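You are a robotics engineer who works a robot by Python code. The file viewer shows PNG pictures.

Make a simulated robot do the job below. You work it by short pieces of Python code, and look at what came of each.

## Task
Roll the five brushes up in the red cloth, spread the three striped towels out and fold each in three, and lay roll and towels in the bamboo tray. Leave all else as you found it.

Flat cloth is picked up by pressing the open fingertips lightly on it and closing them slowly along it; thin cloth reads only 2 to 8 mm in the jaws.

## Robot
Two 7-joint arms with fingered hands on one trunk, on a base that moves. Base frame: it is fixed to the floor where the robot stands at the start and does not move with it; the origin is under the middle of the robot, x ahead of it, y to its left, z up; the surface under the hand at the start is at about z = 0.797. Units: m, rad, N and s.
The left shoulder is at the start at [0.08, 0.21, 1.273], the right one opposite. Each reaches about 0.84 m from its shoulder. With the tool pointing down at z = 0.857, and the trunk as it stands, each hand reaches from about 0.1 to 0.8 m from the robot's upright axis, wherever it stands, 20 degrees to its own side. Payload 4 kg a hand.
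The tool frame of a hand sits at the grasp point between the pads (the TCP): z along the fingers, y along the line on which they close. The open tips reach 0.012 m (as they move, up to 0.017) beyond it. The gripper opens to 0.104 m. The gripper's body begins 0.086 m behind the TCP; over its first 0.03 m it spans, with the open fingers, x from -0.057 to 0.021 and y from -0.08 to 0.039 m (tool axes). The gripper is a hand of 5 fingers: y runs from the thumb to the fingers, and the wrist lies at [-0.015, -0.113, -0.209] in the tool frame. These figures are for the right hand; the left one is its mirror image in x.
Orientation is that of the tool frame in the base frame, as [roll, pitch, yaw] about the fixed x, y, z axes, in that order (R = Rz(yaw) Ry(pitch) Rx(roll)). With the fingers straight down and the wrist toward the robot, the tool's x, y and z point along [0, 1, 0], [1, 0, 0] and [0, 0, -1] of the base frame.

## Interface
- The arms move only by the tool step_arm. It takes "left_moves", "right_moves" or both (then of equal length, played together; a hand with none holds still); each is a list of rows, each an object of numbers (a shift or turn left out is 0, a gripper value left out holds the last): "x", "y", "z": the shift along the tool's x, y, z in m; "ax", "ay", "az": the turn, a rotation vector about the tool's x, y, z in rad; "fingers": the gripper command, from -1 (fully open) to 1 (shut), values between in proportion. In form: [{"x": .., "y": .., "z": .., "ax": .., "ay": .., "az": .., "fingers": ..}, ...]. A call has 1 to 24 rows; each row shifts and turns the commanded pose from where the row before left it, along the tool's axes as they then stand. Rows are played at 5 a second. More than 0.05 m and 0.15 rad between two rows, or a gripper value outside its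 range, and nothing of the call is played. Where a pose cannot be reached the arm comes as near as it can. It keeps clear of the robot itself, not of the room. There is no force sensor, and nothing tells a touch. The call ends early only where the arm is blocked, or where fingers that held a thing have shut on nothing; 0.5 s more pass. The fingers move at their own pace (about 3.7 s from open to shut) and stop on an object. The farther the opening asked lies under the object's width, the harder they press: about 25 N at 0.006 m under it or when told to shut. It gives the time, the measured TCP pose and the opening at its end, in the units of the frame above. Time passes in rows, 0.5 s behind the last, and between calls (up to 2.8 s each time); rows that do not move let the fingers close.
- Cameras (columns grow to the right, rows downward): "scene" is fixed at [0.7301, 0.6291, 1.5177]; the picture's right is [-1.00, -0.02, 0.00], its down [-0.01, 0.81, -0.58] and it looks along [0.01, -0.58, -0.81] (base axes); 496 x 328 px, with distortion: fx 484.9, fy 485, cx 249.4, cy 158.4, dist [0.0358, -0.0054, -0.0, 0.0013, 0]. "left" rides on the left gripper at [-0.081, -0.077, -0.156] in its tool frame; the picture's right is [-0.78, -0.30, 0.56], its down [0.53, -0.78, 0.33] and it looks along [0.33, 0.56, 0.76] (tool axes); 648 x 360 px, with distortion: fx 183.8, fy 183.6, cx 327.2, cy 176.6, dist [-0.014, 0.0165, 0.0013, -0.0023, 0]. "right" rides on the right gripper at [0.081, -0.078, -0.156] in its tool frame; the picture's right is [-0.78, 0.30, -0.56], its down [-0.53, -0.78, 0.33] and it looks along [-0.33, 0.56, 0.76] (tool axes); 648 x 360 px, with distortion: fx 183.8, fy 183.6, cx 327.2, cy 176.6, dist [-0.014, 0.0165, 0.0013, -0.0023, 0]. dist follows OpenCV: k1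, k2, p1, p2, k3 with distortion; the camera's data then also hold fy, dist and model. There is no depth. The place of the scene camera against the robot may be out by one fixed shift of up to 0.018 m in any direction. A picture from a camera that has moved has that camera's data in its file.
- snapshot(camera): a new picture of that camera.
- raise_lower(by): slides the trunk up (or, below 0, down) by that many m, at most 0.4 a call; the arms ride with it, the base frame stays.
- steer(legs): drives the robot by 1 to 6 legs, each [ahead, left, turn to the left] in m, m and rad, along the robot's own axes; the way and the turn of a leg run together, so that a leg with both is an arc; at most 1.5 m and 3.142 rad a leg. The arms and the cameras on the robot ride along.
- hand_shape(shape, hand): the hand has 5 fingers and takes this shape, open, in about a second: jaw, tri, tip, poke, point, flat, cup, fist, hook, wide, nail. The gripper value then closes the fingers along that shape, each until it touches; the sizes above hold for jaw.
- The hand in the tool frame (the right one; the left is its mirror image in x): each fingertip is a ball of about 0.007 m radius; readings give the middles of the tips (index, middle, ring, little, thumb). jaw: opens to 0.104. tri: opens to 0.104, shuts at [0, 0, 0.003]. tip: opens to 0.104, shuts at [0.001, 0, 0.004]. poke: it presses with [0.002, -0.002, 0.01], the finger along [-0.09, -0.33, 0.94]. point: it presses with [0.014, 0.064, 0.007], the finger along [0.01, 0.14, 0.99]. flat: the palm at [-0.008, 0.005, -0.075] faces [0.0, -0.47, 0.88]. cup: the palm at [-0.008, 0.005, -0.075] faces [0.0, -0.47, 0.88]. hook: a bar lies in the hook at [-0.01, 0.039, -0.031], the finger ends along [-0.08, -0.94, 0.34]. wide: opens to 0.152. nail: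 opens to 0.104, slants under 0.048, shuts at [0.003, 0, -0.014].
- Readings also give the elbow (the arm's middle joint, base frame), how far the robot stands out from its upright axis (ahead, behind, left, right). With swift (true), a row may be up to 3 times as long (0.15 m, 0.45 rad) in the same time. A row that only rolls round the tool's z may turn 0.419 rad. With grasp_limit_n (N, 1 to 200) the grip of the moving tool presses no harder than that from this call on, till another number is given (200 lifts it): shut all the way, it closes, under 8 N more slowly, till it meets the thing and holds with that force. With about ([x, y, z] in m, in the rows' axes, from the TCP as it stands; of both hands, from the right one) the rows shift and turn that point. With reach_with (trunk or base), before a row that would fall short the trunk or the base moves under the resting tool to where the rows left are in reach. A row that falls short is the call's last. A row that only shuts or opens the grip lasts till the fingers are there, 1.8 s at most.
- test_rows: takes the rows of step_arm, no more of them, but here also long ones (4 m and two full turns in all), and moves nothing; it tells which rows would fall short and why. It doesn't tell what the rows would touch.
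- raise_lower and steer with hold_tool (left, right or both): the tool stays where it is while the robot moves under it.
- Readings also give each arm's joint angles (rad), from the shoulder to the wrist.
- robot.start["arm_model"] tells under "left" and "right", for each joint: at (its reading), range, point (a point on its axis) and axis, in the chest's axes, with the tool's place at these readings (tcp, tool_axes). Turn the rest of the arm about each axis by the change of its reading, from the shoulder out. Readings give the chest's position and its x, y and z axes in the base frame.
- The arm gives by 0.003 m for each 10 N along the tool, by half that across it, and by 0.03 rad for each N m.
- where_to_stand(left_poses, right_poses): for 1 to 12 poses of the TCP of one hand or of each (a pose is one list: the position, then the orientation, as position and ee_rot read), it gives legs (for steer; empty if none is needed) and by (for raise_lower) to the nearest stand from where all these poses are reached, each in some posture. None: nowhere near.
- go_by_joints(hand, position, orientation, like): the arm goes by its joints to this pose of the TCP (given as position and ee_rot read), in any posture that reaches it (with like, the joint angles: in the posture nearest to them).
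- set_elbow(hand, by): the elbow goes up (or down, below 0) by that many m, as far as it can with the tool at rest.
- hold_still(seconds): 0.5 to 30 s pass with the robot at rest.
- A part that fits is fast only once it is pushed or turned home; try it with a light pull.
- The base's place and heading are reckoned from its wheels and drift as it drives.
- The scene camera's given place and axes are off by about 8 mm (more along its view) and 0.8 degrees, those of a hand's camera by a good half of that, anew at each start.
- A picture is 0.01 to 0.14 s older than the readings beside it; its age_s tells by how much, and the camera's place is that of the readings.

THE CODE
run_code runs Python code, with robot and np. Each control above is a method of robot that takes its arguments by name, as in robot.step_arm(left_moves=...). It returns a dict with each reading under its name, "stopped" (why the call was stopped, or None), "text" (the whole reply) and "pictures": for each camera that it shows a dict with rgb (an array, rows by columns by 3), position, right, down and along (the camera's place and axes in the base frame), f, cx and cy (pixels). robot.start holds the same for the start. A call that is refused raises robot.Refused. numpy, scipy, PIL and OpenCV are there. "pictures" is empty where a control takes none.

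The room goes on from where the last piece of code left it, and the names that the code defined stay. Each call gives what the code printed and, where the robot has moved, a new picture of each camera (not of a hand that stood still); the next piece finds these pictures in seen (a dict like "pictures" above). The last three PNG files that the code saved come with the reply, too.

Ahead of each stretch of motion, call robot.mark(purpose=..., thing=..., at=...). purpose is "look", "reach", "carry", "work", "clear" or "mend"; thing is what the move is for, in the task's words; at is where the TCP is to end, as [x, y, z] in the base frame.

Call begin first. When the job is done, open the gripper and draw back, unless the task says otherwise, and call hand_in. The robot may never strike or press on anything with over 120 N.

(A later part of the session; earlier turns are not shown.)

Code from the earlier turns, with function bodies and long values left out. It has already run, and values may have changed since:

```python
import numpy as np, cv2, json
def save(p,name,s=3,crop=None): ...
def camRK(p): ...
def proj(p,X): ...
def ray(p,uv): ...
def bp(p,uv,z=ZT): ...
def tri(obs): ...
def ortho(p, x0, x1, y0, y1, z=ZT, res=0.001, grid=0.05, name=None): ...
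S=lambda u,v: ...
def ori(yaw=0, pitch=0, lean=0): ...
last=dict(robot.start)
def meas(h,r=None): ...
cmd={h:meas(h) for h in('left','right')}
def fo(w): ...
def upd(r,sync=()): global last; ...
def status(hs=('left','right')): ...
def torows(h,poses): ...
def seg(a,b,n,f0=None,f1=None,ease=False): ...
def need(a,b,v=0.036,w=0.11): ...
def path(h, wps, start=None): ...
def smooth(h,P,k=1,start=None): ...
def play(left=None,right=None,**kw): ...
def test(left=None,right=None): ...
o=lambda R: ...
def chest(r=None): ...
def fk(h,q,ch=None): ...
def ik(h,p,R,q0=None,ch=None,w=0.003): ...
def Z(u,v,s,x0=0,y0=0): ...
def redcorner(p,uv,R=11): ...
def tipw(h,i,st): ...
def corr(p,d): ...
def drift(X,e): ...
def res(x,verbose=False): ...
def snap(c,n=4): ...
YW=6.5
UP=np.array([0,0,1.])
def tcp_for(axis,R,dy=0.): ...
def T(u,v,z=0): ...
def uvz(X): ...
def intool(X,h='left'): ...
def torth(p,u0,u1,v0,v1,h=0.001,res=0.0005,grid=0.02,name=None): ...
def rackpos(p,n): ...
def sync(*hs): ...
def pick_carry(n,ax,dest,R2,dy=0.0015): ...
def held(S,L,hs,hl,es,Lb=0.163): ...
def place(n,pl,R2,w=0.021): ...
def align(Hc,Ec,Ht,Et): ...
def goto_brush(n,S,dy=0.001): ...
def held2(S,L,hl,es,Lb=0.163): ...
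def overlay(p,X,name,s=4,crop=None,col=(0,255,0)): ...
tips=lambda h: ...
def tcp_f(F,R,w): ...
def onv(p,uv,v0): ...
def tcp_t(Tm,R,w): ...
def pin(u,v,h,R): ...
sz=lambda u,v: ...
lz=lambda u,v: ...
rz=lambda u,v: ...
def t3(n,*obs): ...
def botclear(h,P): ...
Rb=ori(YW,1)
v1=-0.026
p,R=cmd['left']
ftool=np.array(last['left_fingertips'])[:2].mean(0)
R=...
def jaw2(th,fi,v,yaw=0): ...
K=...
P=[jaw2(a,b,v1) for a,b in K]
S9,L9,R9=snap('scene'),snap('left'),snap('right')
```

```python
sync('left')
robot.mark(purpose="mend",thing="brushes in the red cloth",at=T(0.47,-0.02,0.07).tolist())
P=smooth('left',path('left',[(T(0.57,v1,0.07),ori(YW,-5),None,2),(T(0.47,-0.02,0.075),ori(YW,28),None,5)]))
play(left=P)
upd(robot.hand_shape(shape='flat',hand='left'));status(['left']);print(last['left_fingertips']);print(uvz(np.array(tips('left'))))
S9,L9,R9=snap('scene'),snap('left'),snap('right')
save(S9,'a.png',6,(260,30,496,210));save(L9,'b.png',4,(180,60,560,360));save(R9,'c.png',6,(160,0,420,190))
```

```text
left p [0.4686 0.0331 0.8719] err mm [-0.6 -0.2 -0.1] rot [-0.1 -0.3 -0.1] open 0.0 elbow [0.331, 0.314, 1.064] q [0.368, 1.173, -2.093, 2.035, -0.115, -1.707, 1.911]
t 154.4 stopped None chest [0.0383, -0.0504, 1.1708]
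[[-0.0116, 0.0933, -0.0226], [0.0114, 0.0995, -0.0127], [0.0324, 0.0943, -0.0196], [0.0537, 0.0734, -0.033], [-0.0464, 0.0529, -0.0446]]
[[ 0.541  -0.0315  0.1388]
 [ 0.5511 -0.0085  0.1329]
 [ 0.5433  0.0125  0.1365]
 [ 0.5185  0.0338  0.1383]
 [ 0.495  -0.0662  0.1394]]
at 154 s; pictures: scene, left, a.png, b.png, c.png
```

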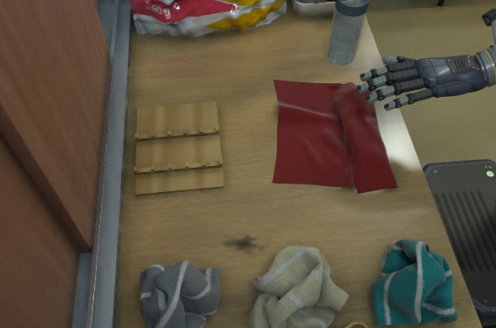

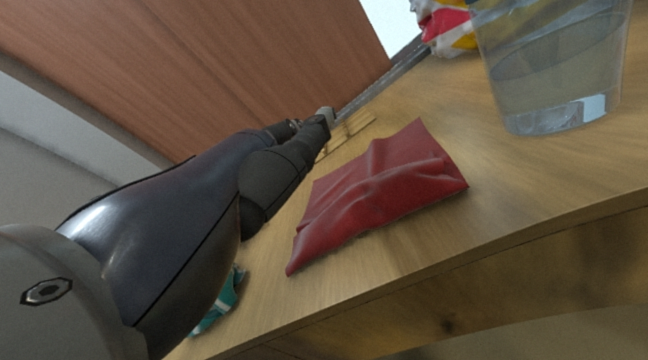

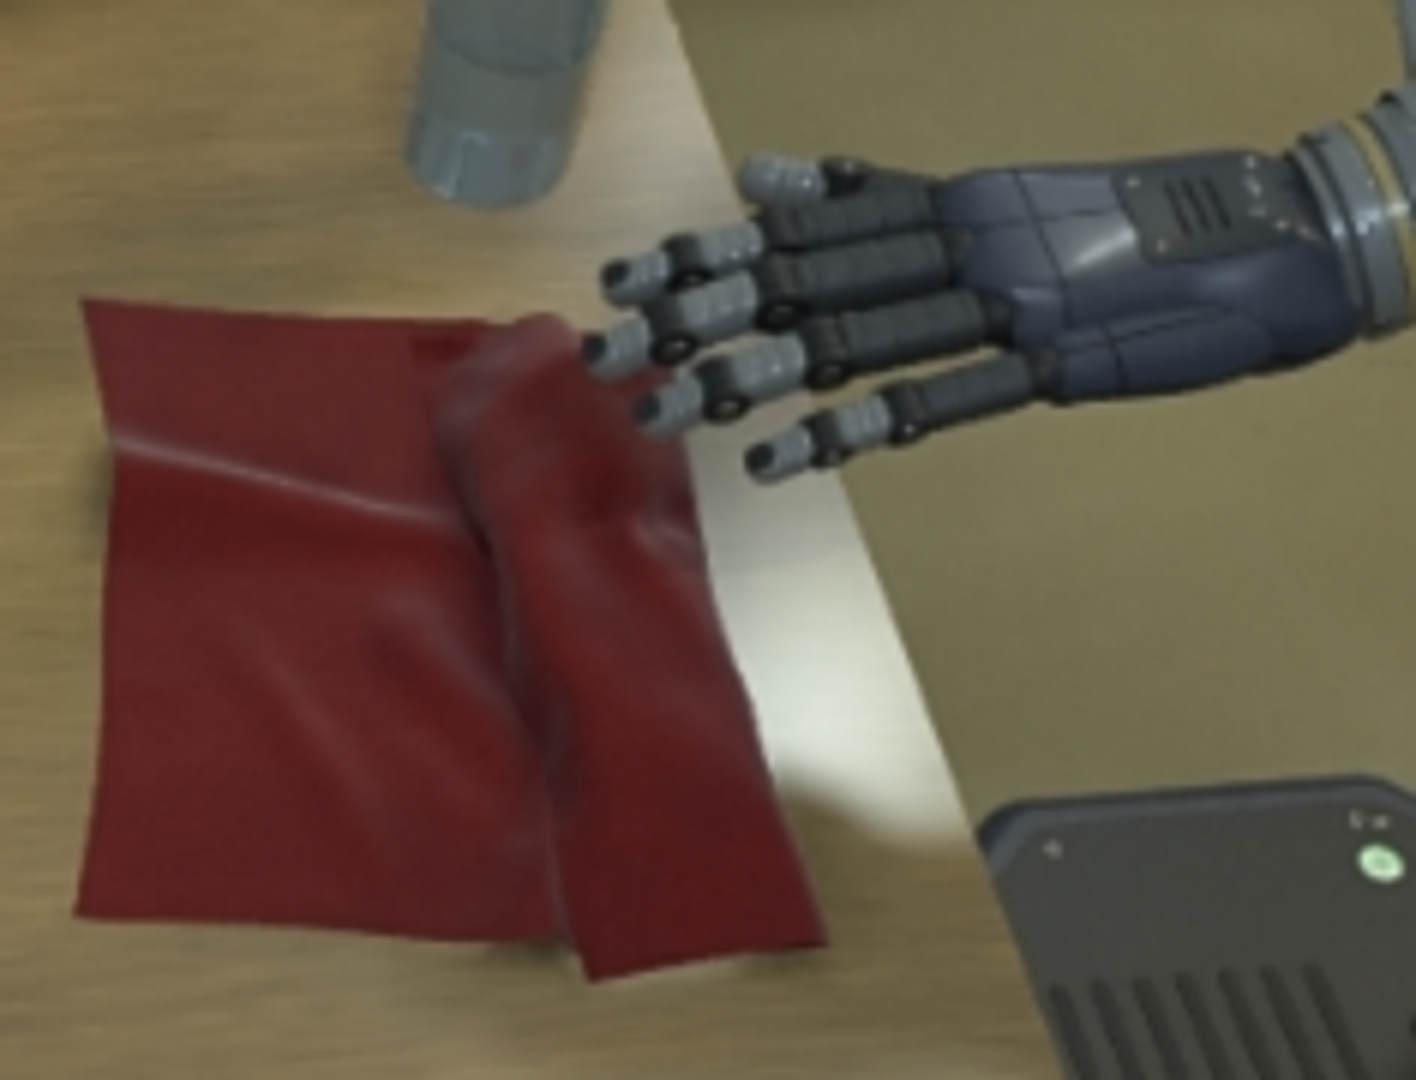

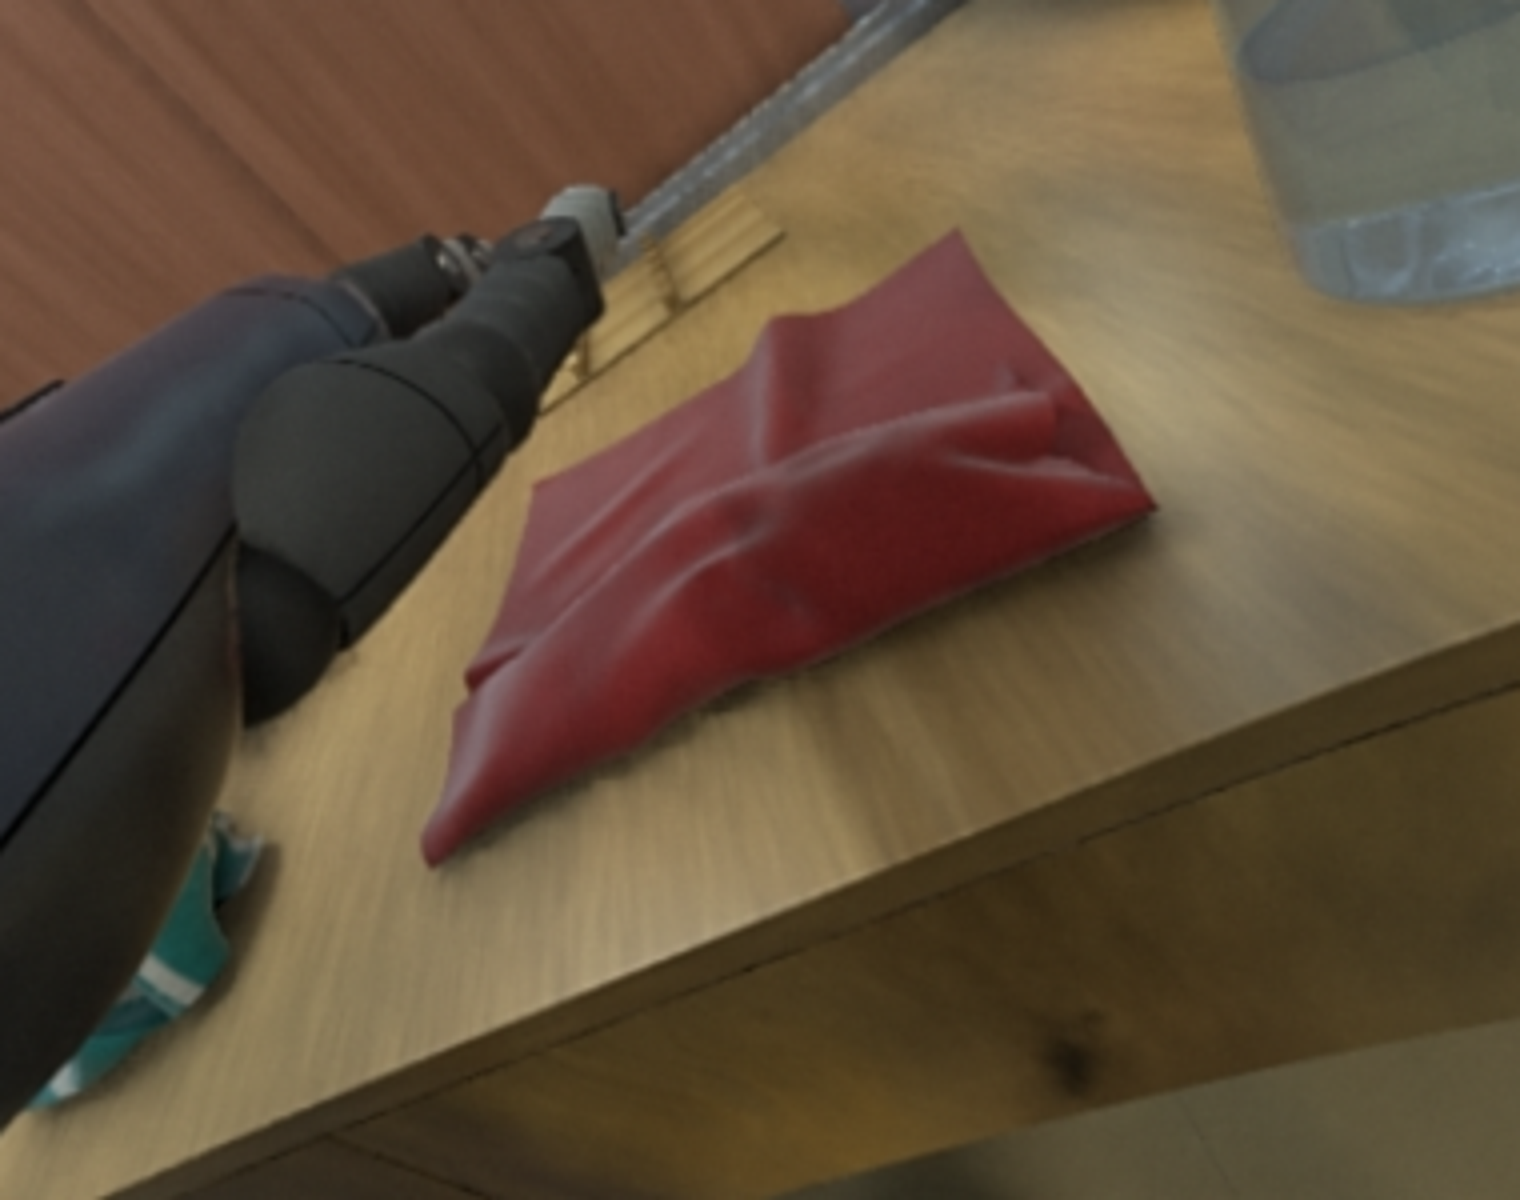

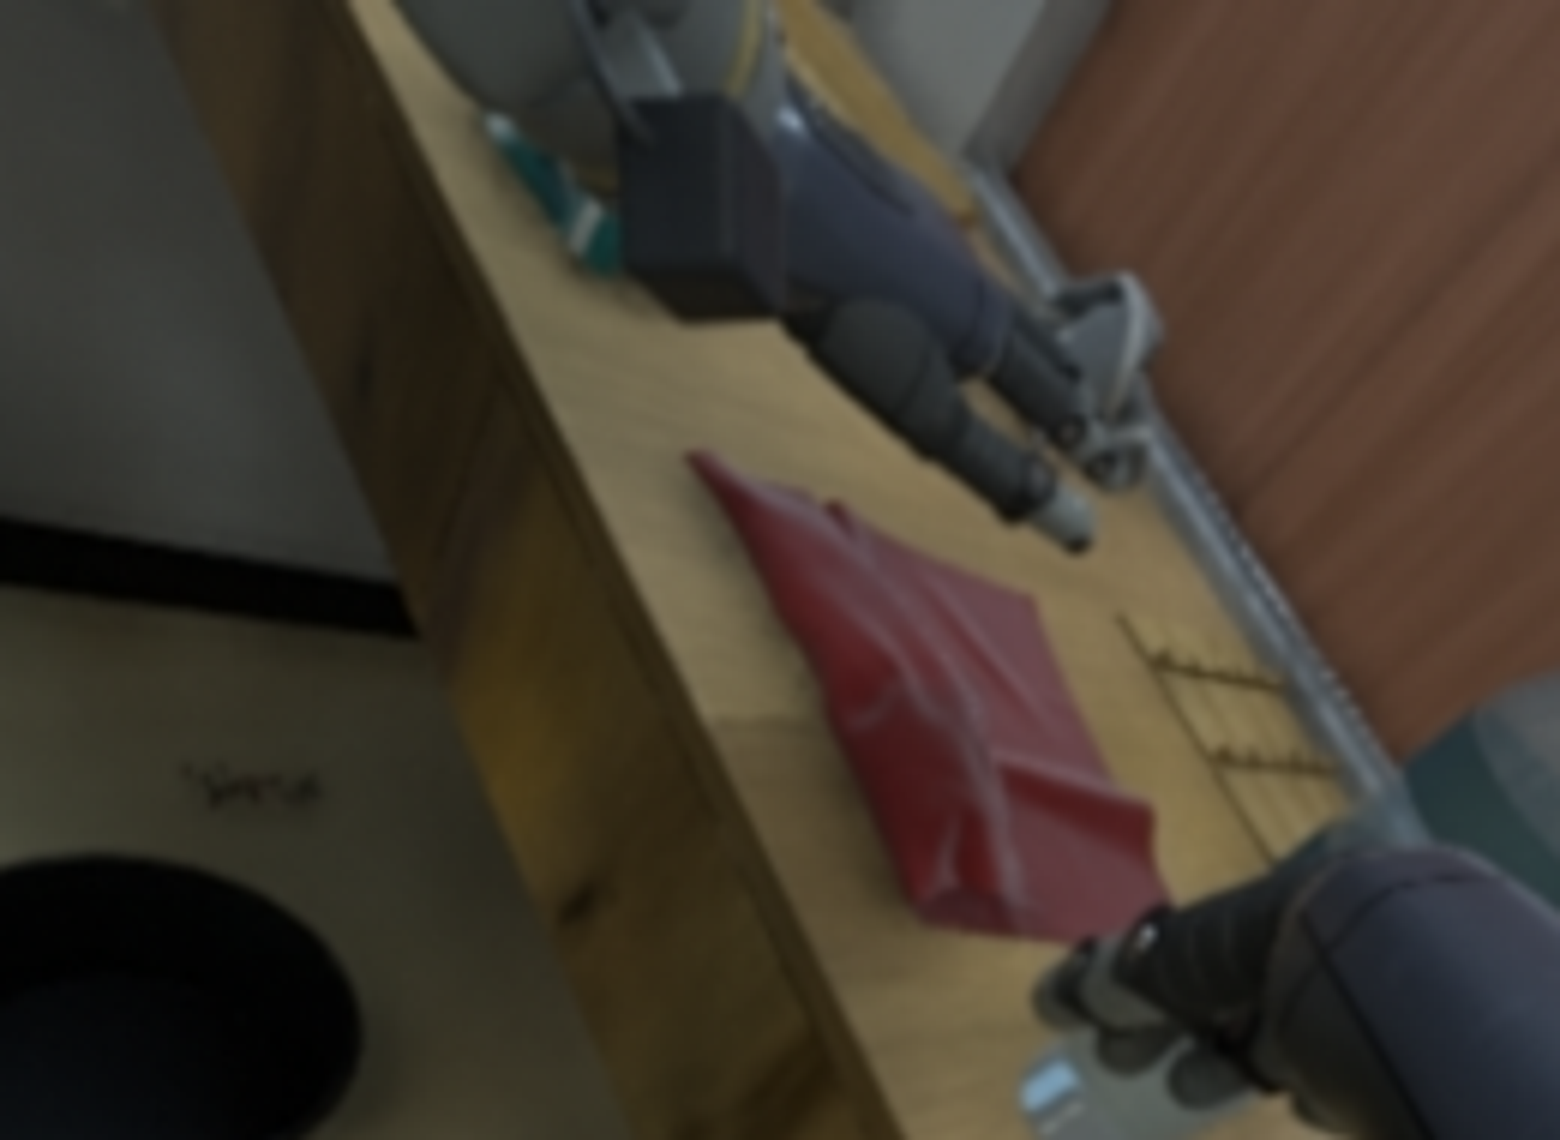

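```python
torth(S9,0.44,0.72,-0.19,0.14,0.01,name='a.png')
FT=np.array(last['left_fingertips']);Rf=ori(YW,33);vf=-0.028
def flat(u,h,R=Rf,v=vf): return T(u,v,h)-R@np.array([0,FT[1][1],FT[1][2]])
sync('left')
robot.mark(purpose="work",thing="brushes in the red cloth",at=flat(0.535,0.024).tolist())
P=path('left',[(flat(0.535,0.045),Rf,None,4),(flat(0.535,0.031),Rf,None,2)])
test(left=P);play(left=P)
def defl(): return ((np.array(last['left_fingertips'])-FT)@meas('left')[1].T@UP*1000).round(1),((meas('left')[0]-cmd['left'][0])*1000).round(1)
print(defl())
for hh in(0.027,0.023,0.020):
    play(left=[(flat(0.535,hh),Rf,None)]);d=defl();print(hh,d)
    if d[0][:4].sum()+4*d[1][2]>4: break
S9,L9,R9=snap('scene'),snap('left'),snap('right')
save(S9,'b.png',6,(260,30,496,210));save(R9,'c.png',8,(220,40,400,190))
```

```text
every row is in reach
left fingertips at the last pose, as now bent (base frame): [[0.527, 0.02, 0.833], [0.534, 0.044, 0.829], [0.523, 0.064, 0.831], [0.496, 0.083, 0.831], [0.484, -0.019, 0.83]]
(array([3.9, 9.1, 5. , 4.7, 4.5]), array([-0.4,  0.7,  0. ]))
0.027 (array([3.9, 9.1, 5. , 4.7, 3.8]), array([-0.6,  0.2, -0.4]))
at 157 s; pictures: scene, left, a.png, b.png, c.png
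```

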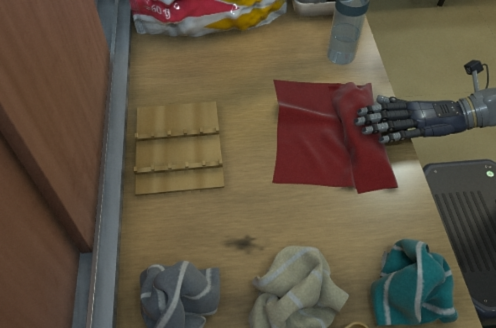

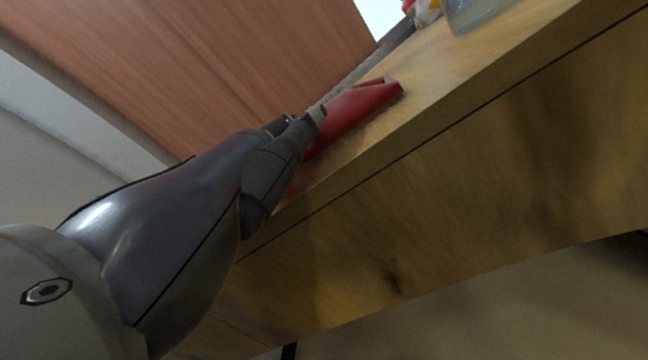

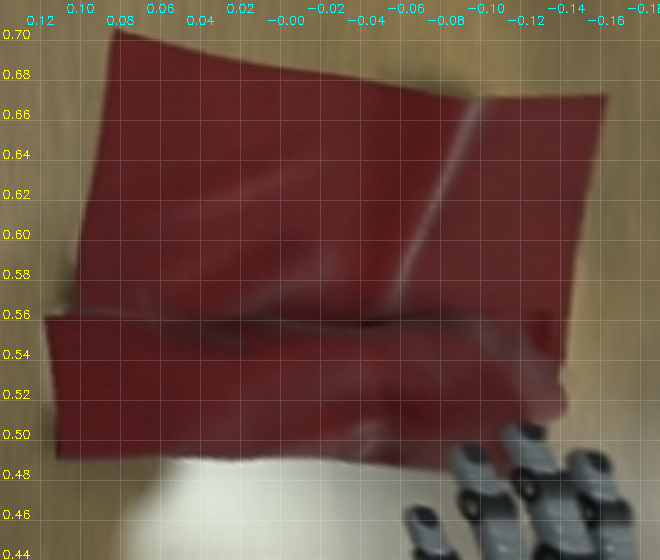

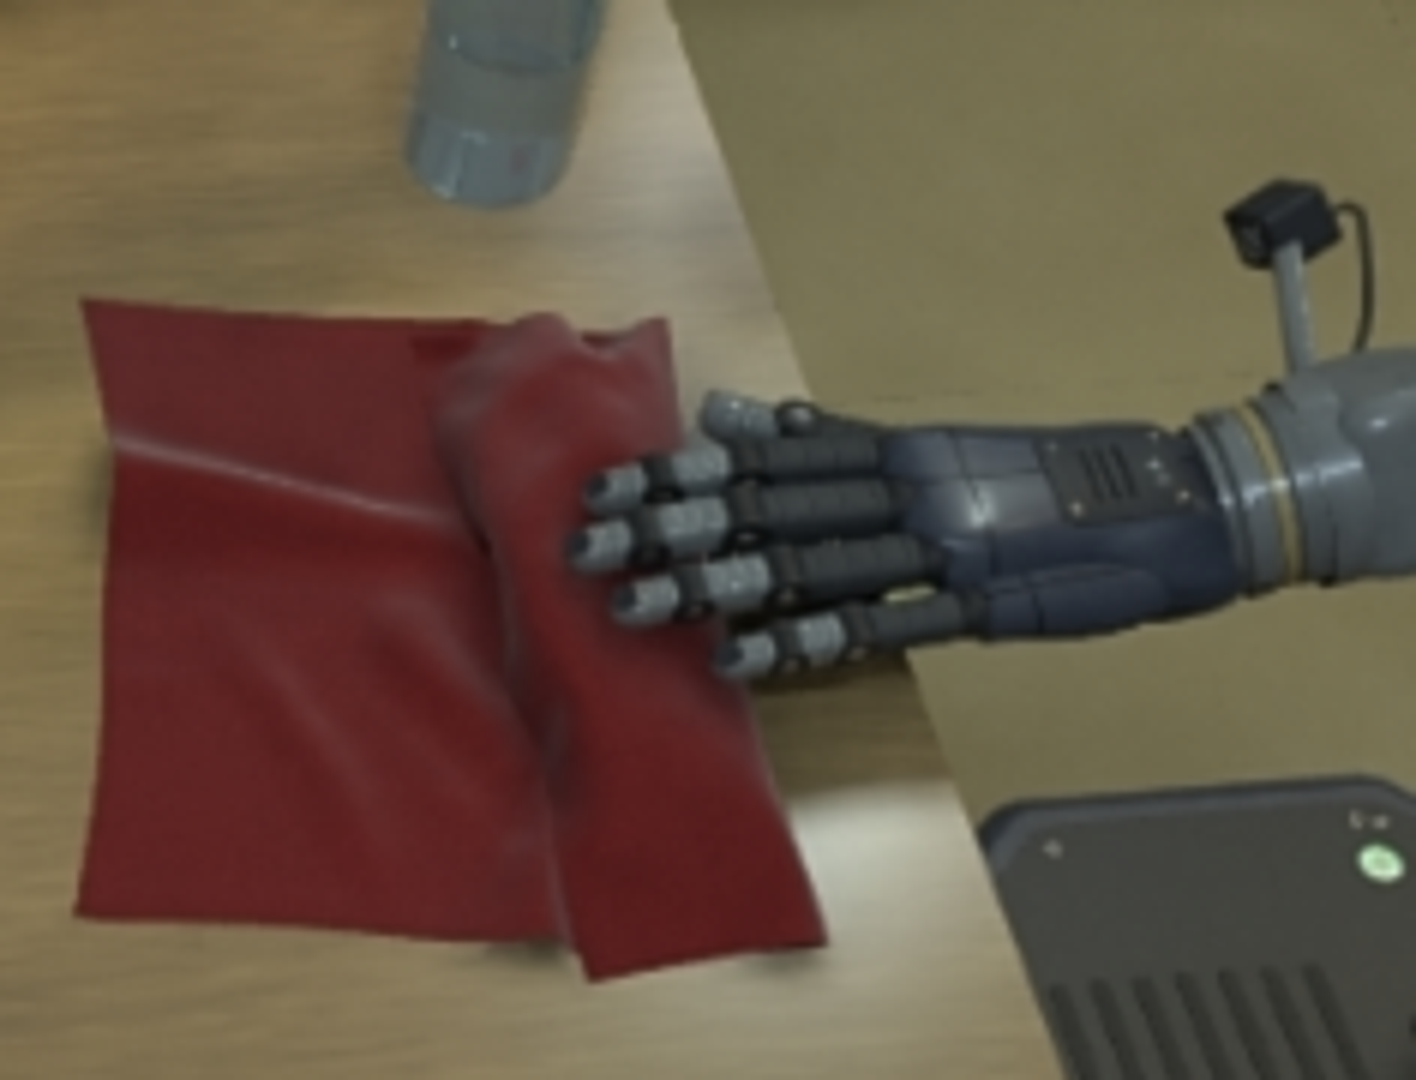

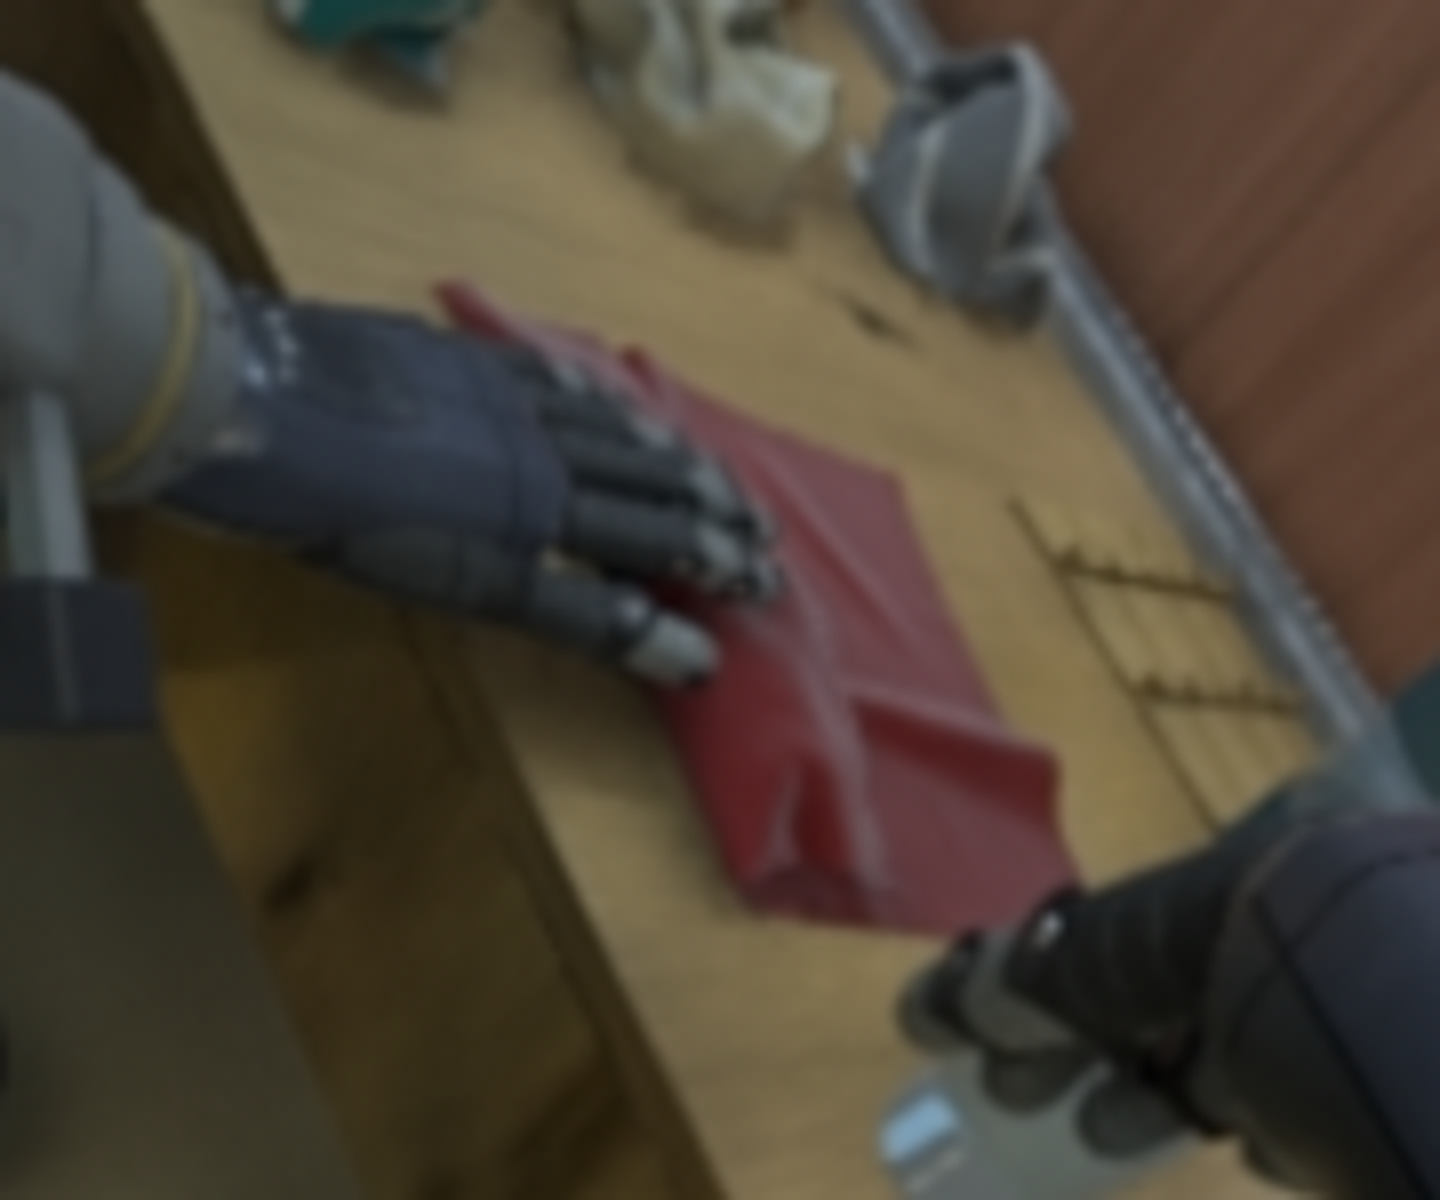

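```python
FT=np.array(last['left_fingertips']);print(FT);sync('left')
Rf=ori(YW,28)
def flat(u,h,R=None,v=vf):
    R=Rf if R is None else R
    return T(u,v,h)-R@np.array([0,FT[1][1],FT[1][2]])
play(left=path('left',[(flat(0.537,0.029),Rf,None,2)]));print(defl(),uvz(np.array(tips('left'))))
for hh in(0.026,0.023,0.020):
    d=defl()
    if d[0][:4].sum()+4*d[1][2]>5: break
    play(left=[(flat(0.537,hh),Rf,None)]);print(hh,defl())
S9,L9,R9=snap('scene'),snap('left'),snap('right')
save(S9,'b.png',6,(260,50,460,210));save(R9,'c.png',8,(220,40,400,190))
```

```text
[[-0.0118  0.0969 -0.0249]
 [ 0.0108  0.1061 -0.0193]
 [ 0.0319  0.0972 -0.0237]
 [ 0.0545  0.0764 -0.0366]
 [-0.0426  0.0559 -0.0472]]
(array([0. , 0. , 1. , 0. , 0.5]), array([0.8, 0. , 0.1])) [[ 0.5268 -0.0397  0.03  ]
 [ 0.5375 -0.0171  0.0294]
 [ 0.5278  0.0042  0.0301]
 [ 0.503   0.0265  0.0306]
 [ 0.4808 -0.0687  0.0307]]
0.026 (array([0. , 0. , 1. , 0. , 1.3]), array([ 0.4,  0.1, -0.1]))
0.023 (array([0. , 0. , 1. , 0. , 1.3]), array([0.3, 0.8, 0.4]))
0.02 (array([0.6, 0. , 1. , 0. , 1.3]), array([1. , 0.8, 0.5]))
at 161 s; pictures: scene, left, b.png, c.png
```

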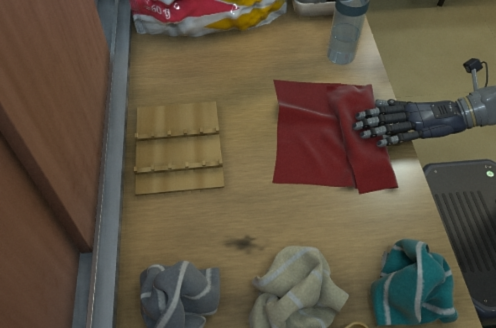

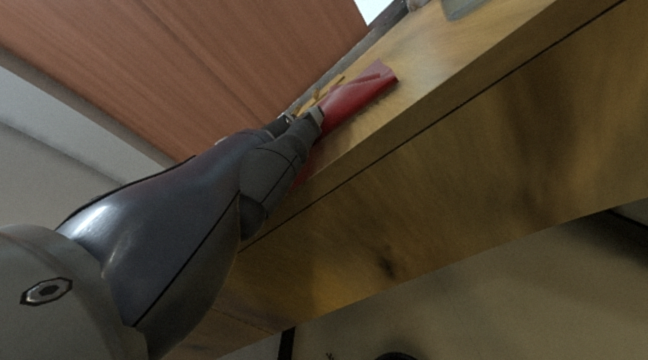

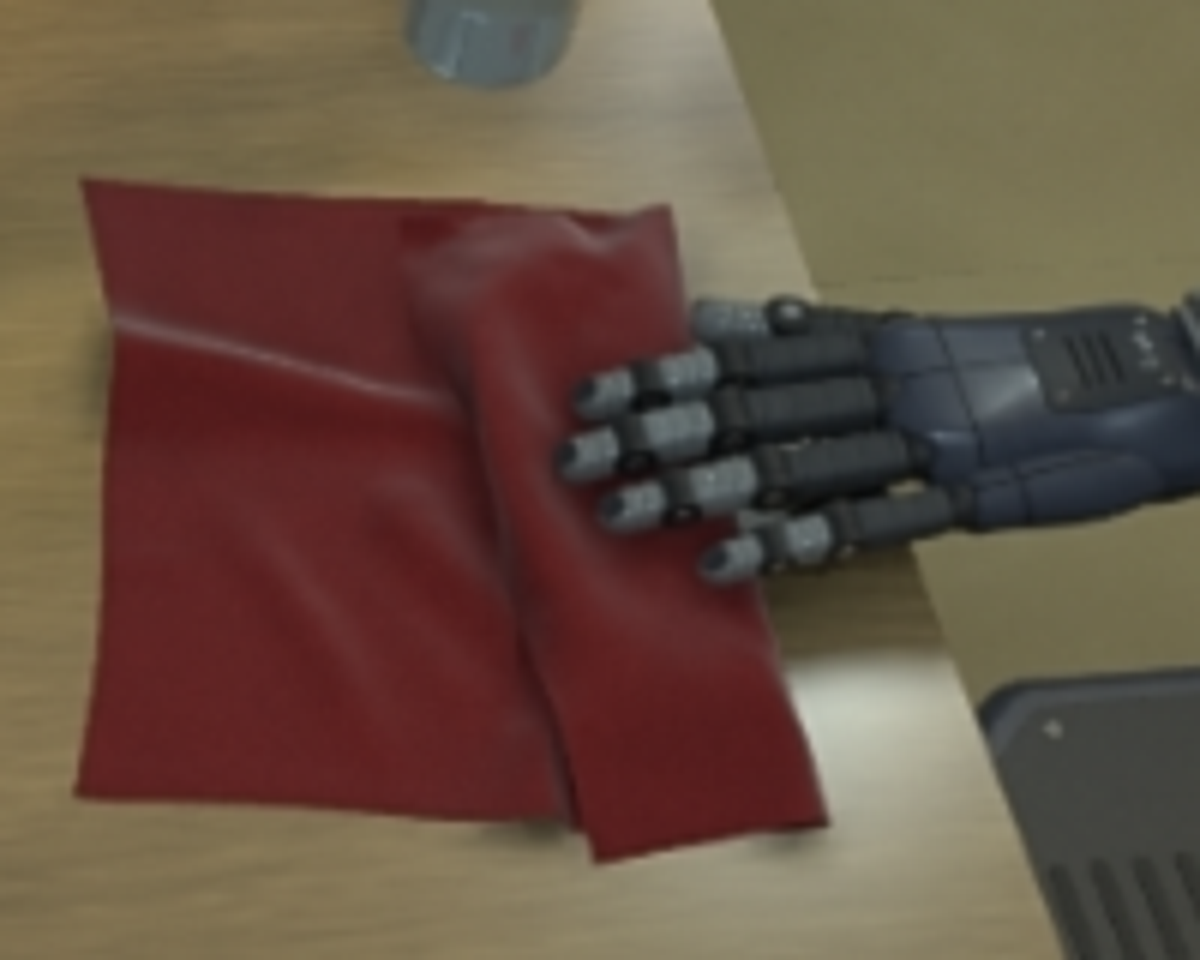

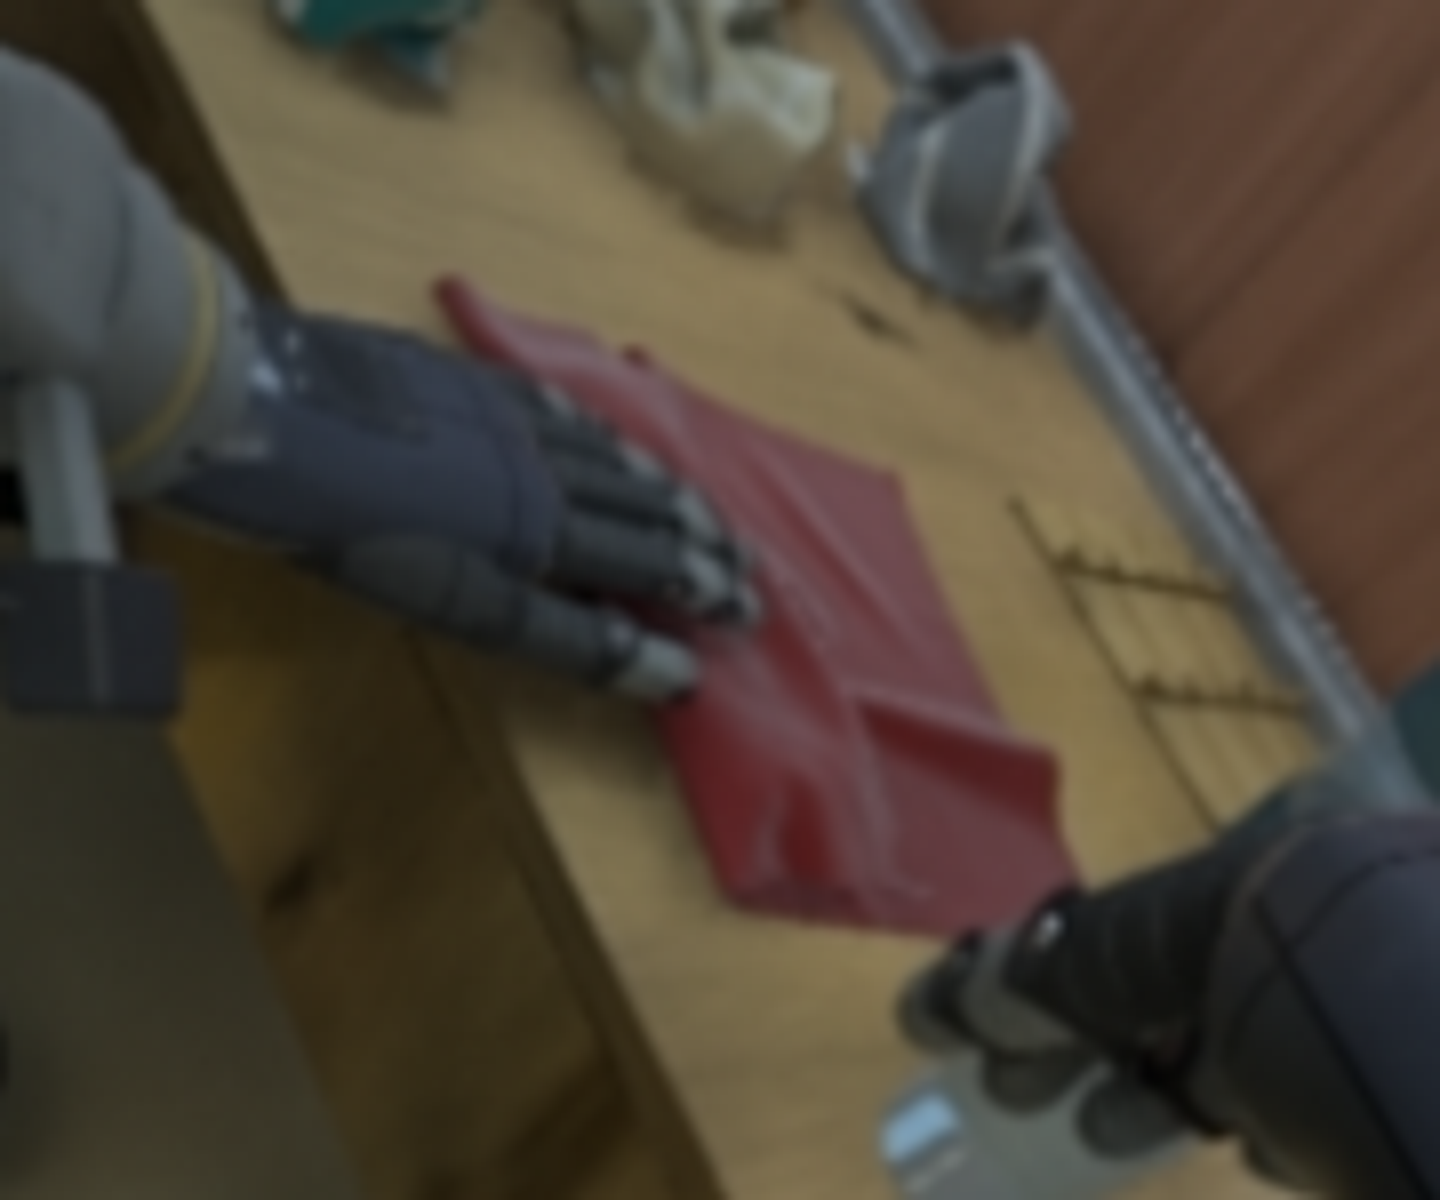

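```python
play(left=path('left',[(flat(0.542,0.019),Rf,None,1),(flat(0.578,0.019),Rf,None,7)]));print(defl());status(['left'])
S9,L9,R9=snap('scene'),snap('left'),snap('right')
save(S9,'b.png',6,(260,50,460,210));save(R9,'c.png',8,(220,40,400,190))
```

```text
(array([-2.7,  1. ,  1. ,  0. ,  0.5]), array([0.5, 0.1, 2.1]))
left p [0.4939 0.0281 0.7512] err mm [0.5 0.1 2.1] rot [-0.5 -0.  -0.3] open 0.096 elbow [0.323, 0.285, 1.021] q [0.293, 1.002, -2.257, 1.628, -0.265, -1.499, 2.121]
t 166.1 stopped None chest [0.0378, -0.0506, 1.1716]
at 168 s; pictures: scene, left, b.png, c.png
```

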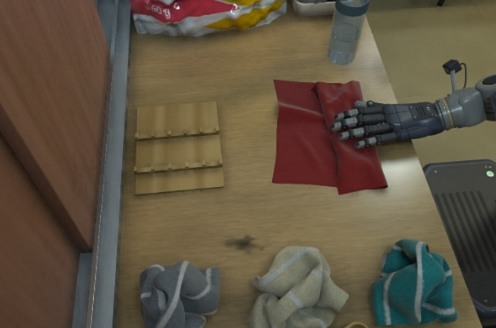

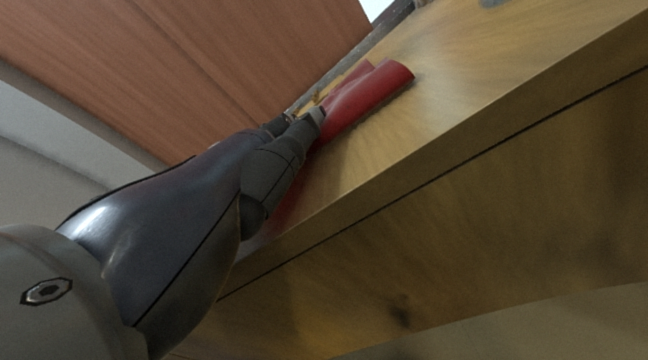

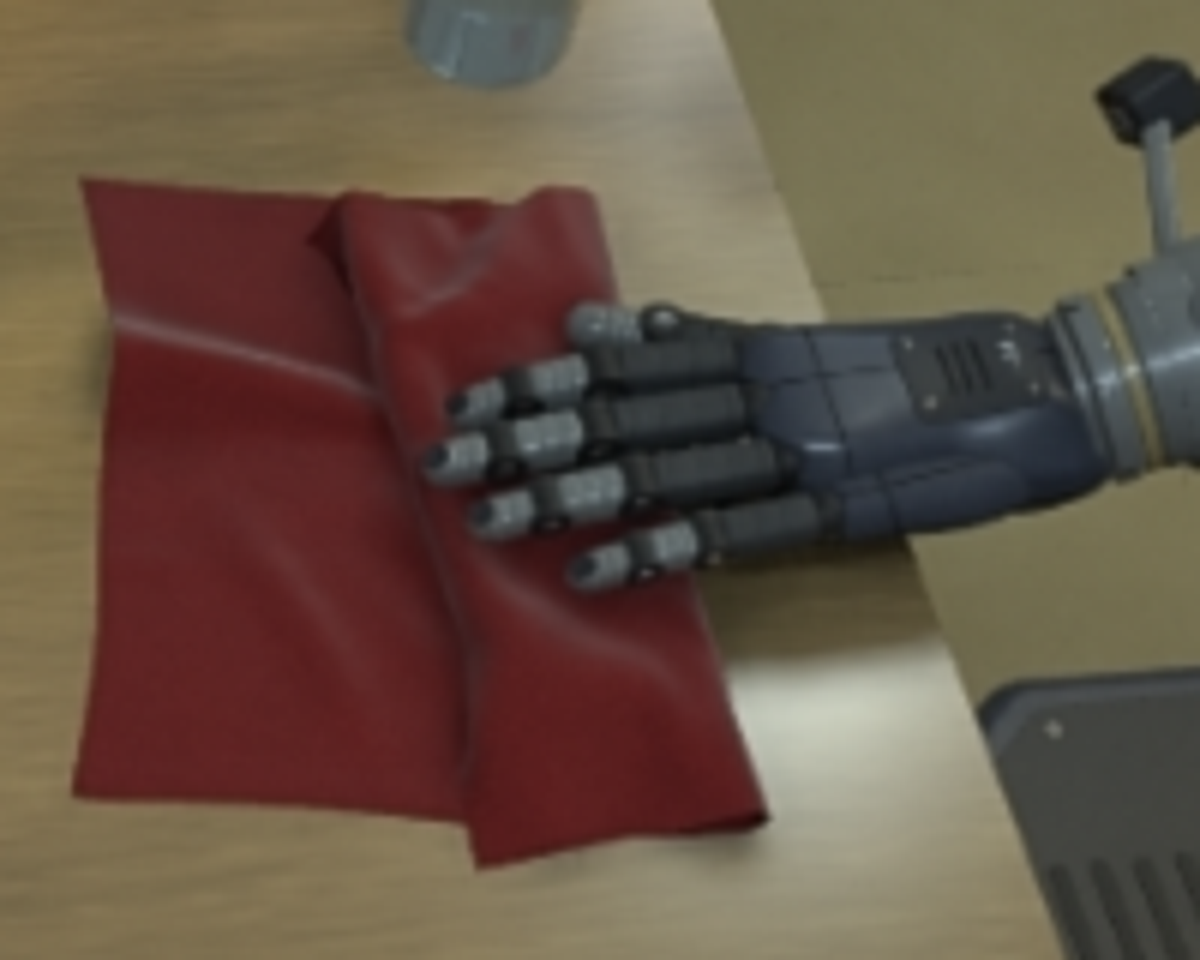

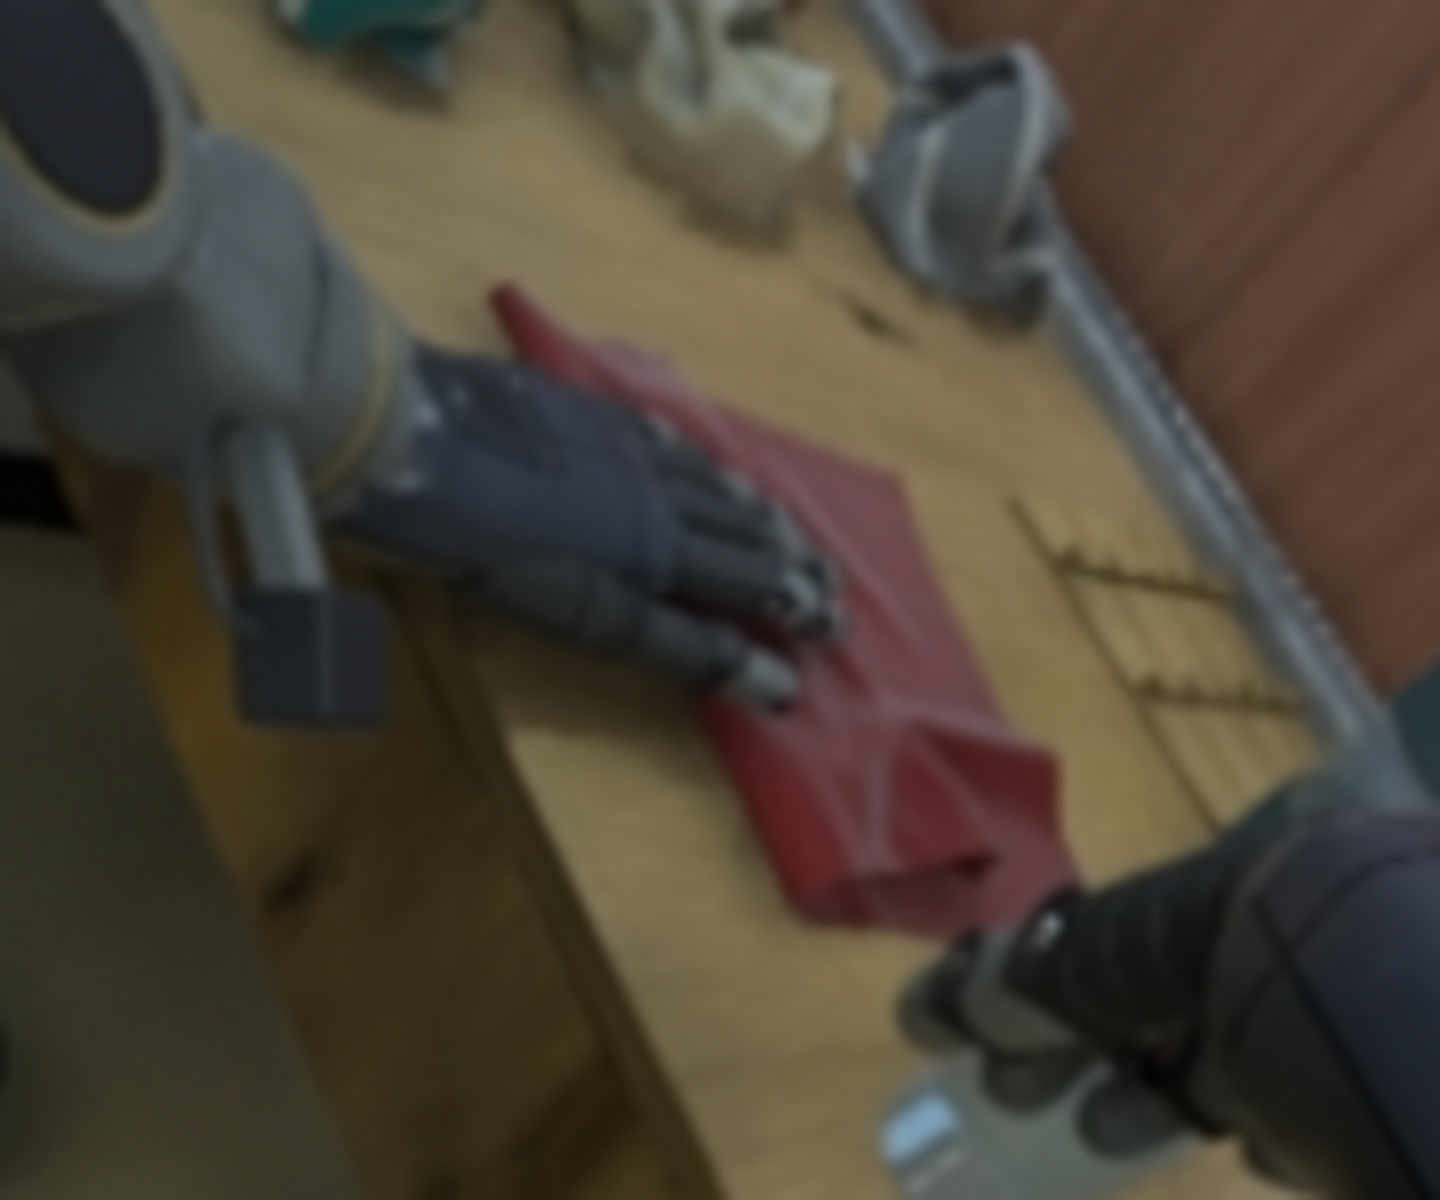

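```python
R24=ori(YW,24)
play(left=path('left',[(flat(0.618,0.0165,R24),R24,None,8)]));print(defl());status(['left'])
S9,L9,R9=snap('scene'),snap('left'),snap('right')
save(S9,'b.png',6,(260,50,460,210));save(R9,'c.png',8,(220,40,400,190))
```

```text
(array([-1.2,  0.4,  0.1,  0. ,  0.9]), array([0.9, 0.8, 2.7]))
left p [0.5296 0.0329 0.7554] err mm [0.9 0.8 2.7] rot [-0.9  0.3 -0.3] open 0.0 elbow [0.33, 0.291, 1.037] q [0.298, 1.068, -2.178, 1.576, -0.147, -1.361, 2.049]
t 171.8 stopped None chest [0.0378, -0.0505, 1.1716]
at 173 s; pictures: scene, left, b.png, c.png
```

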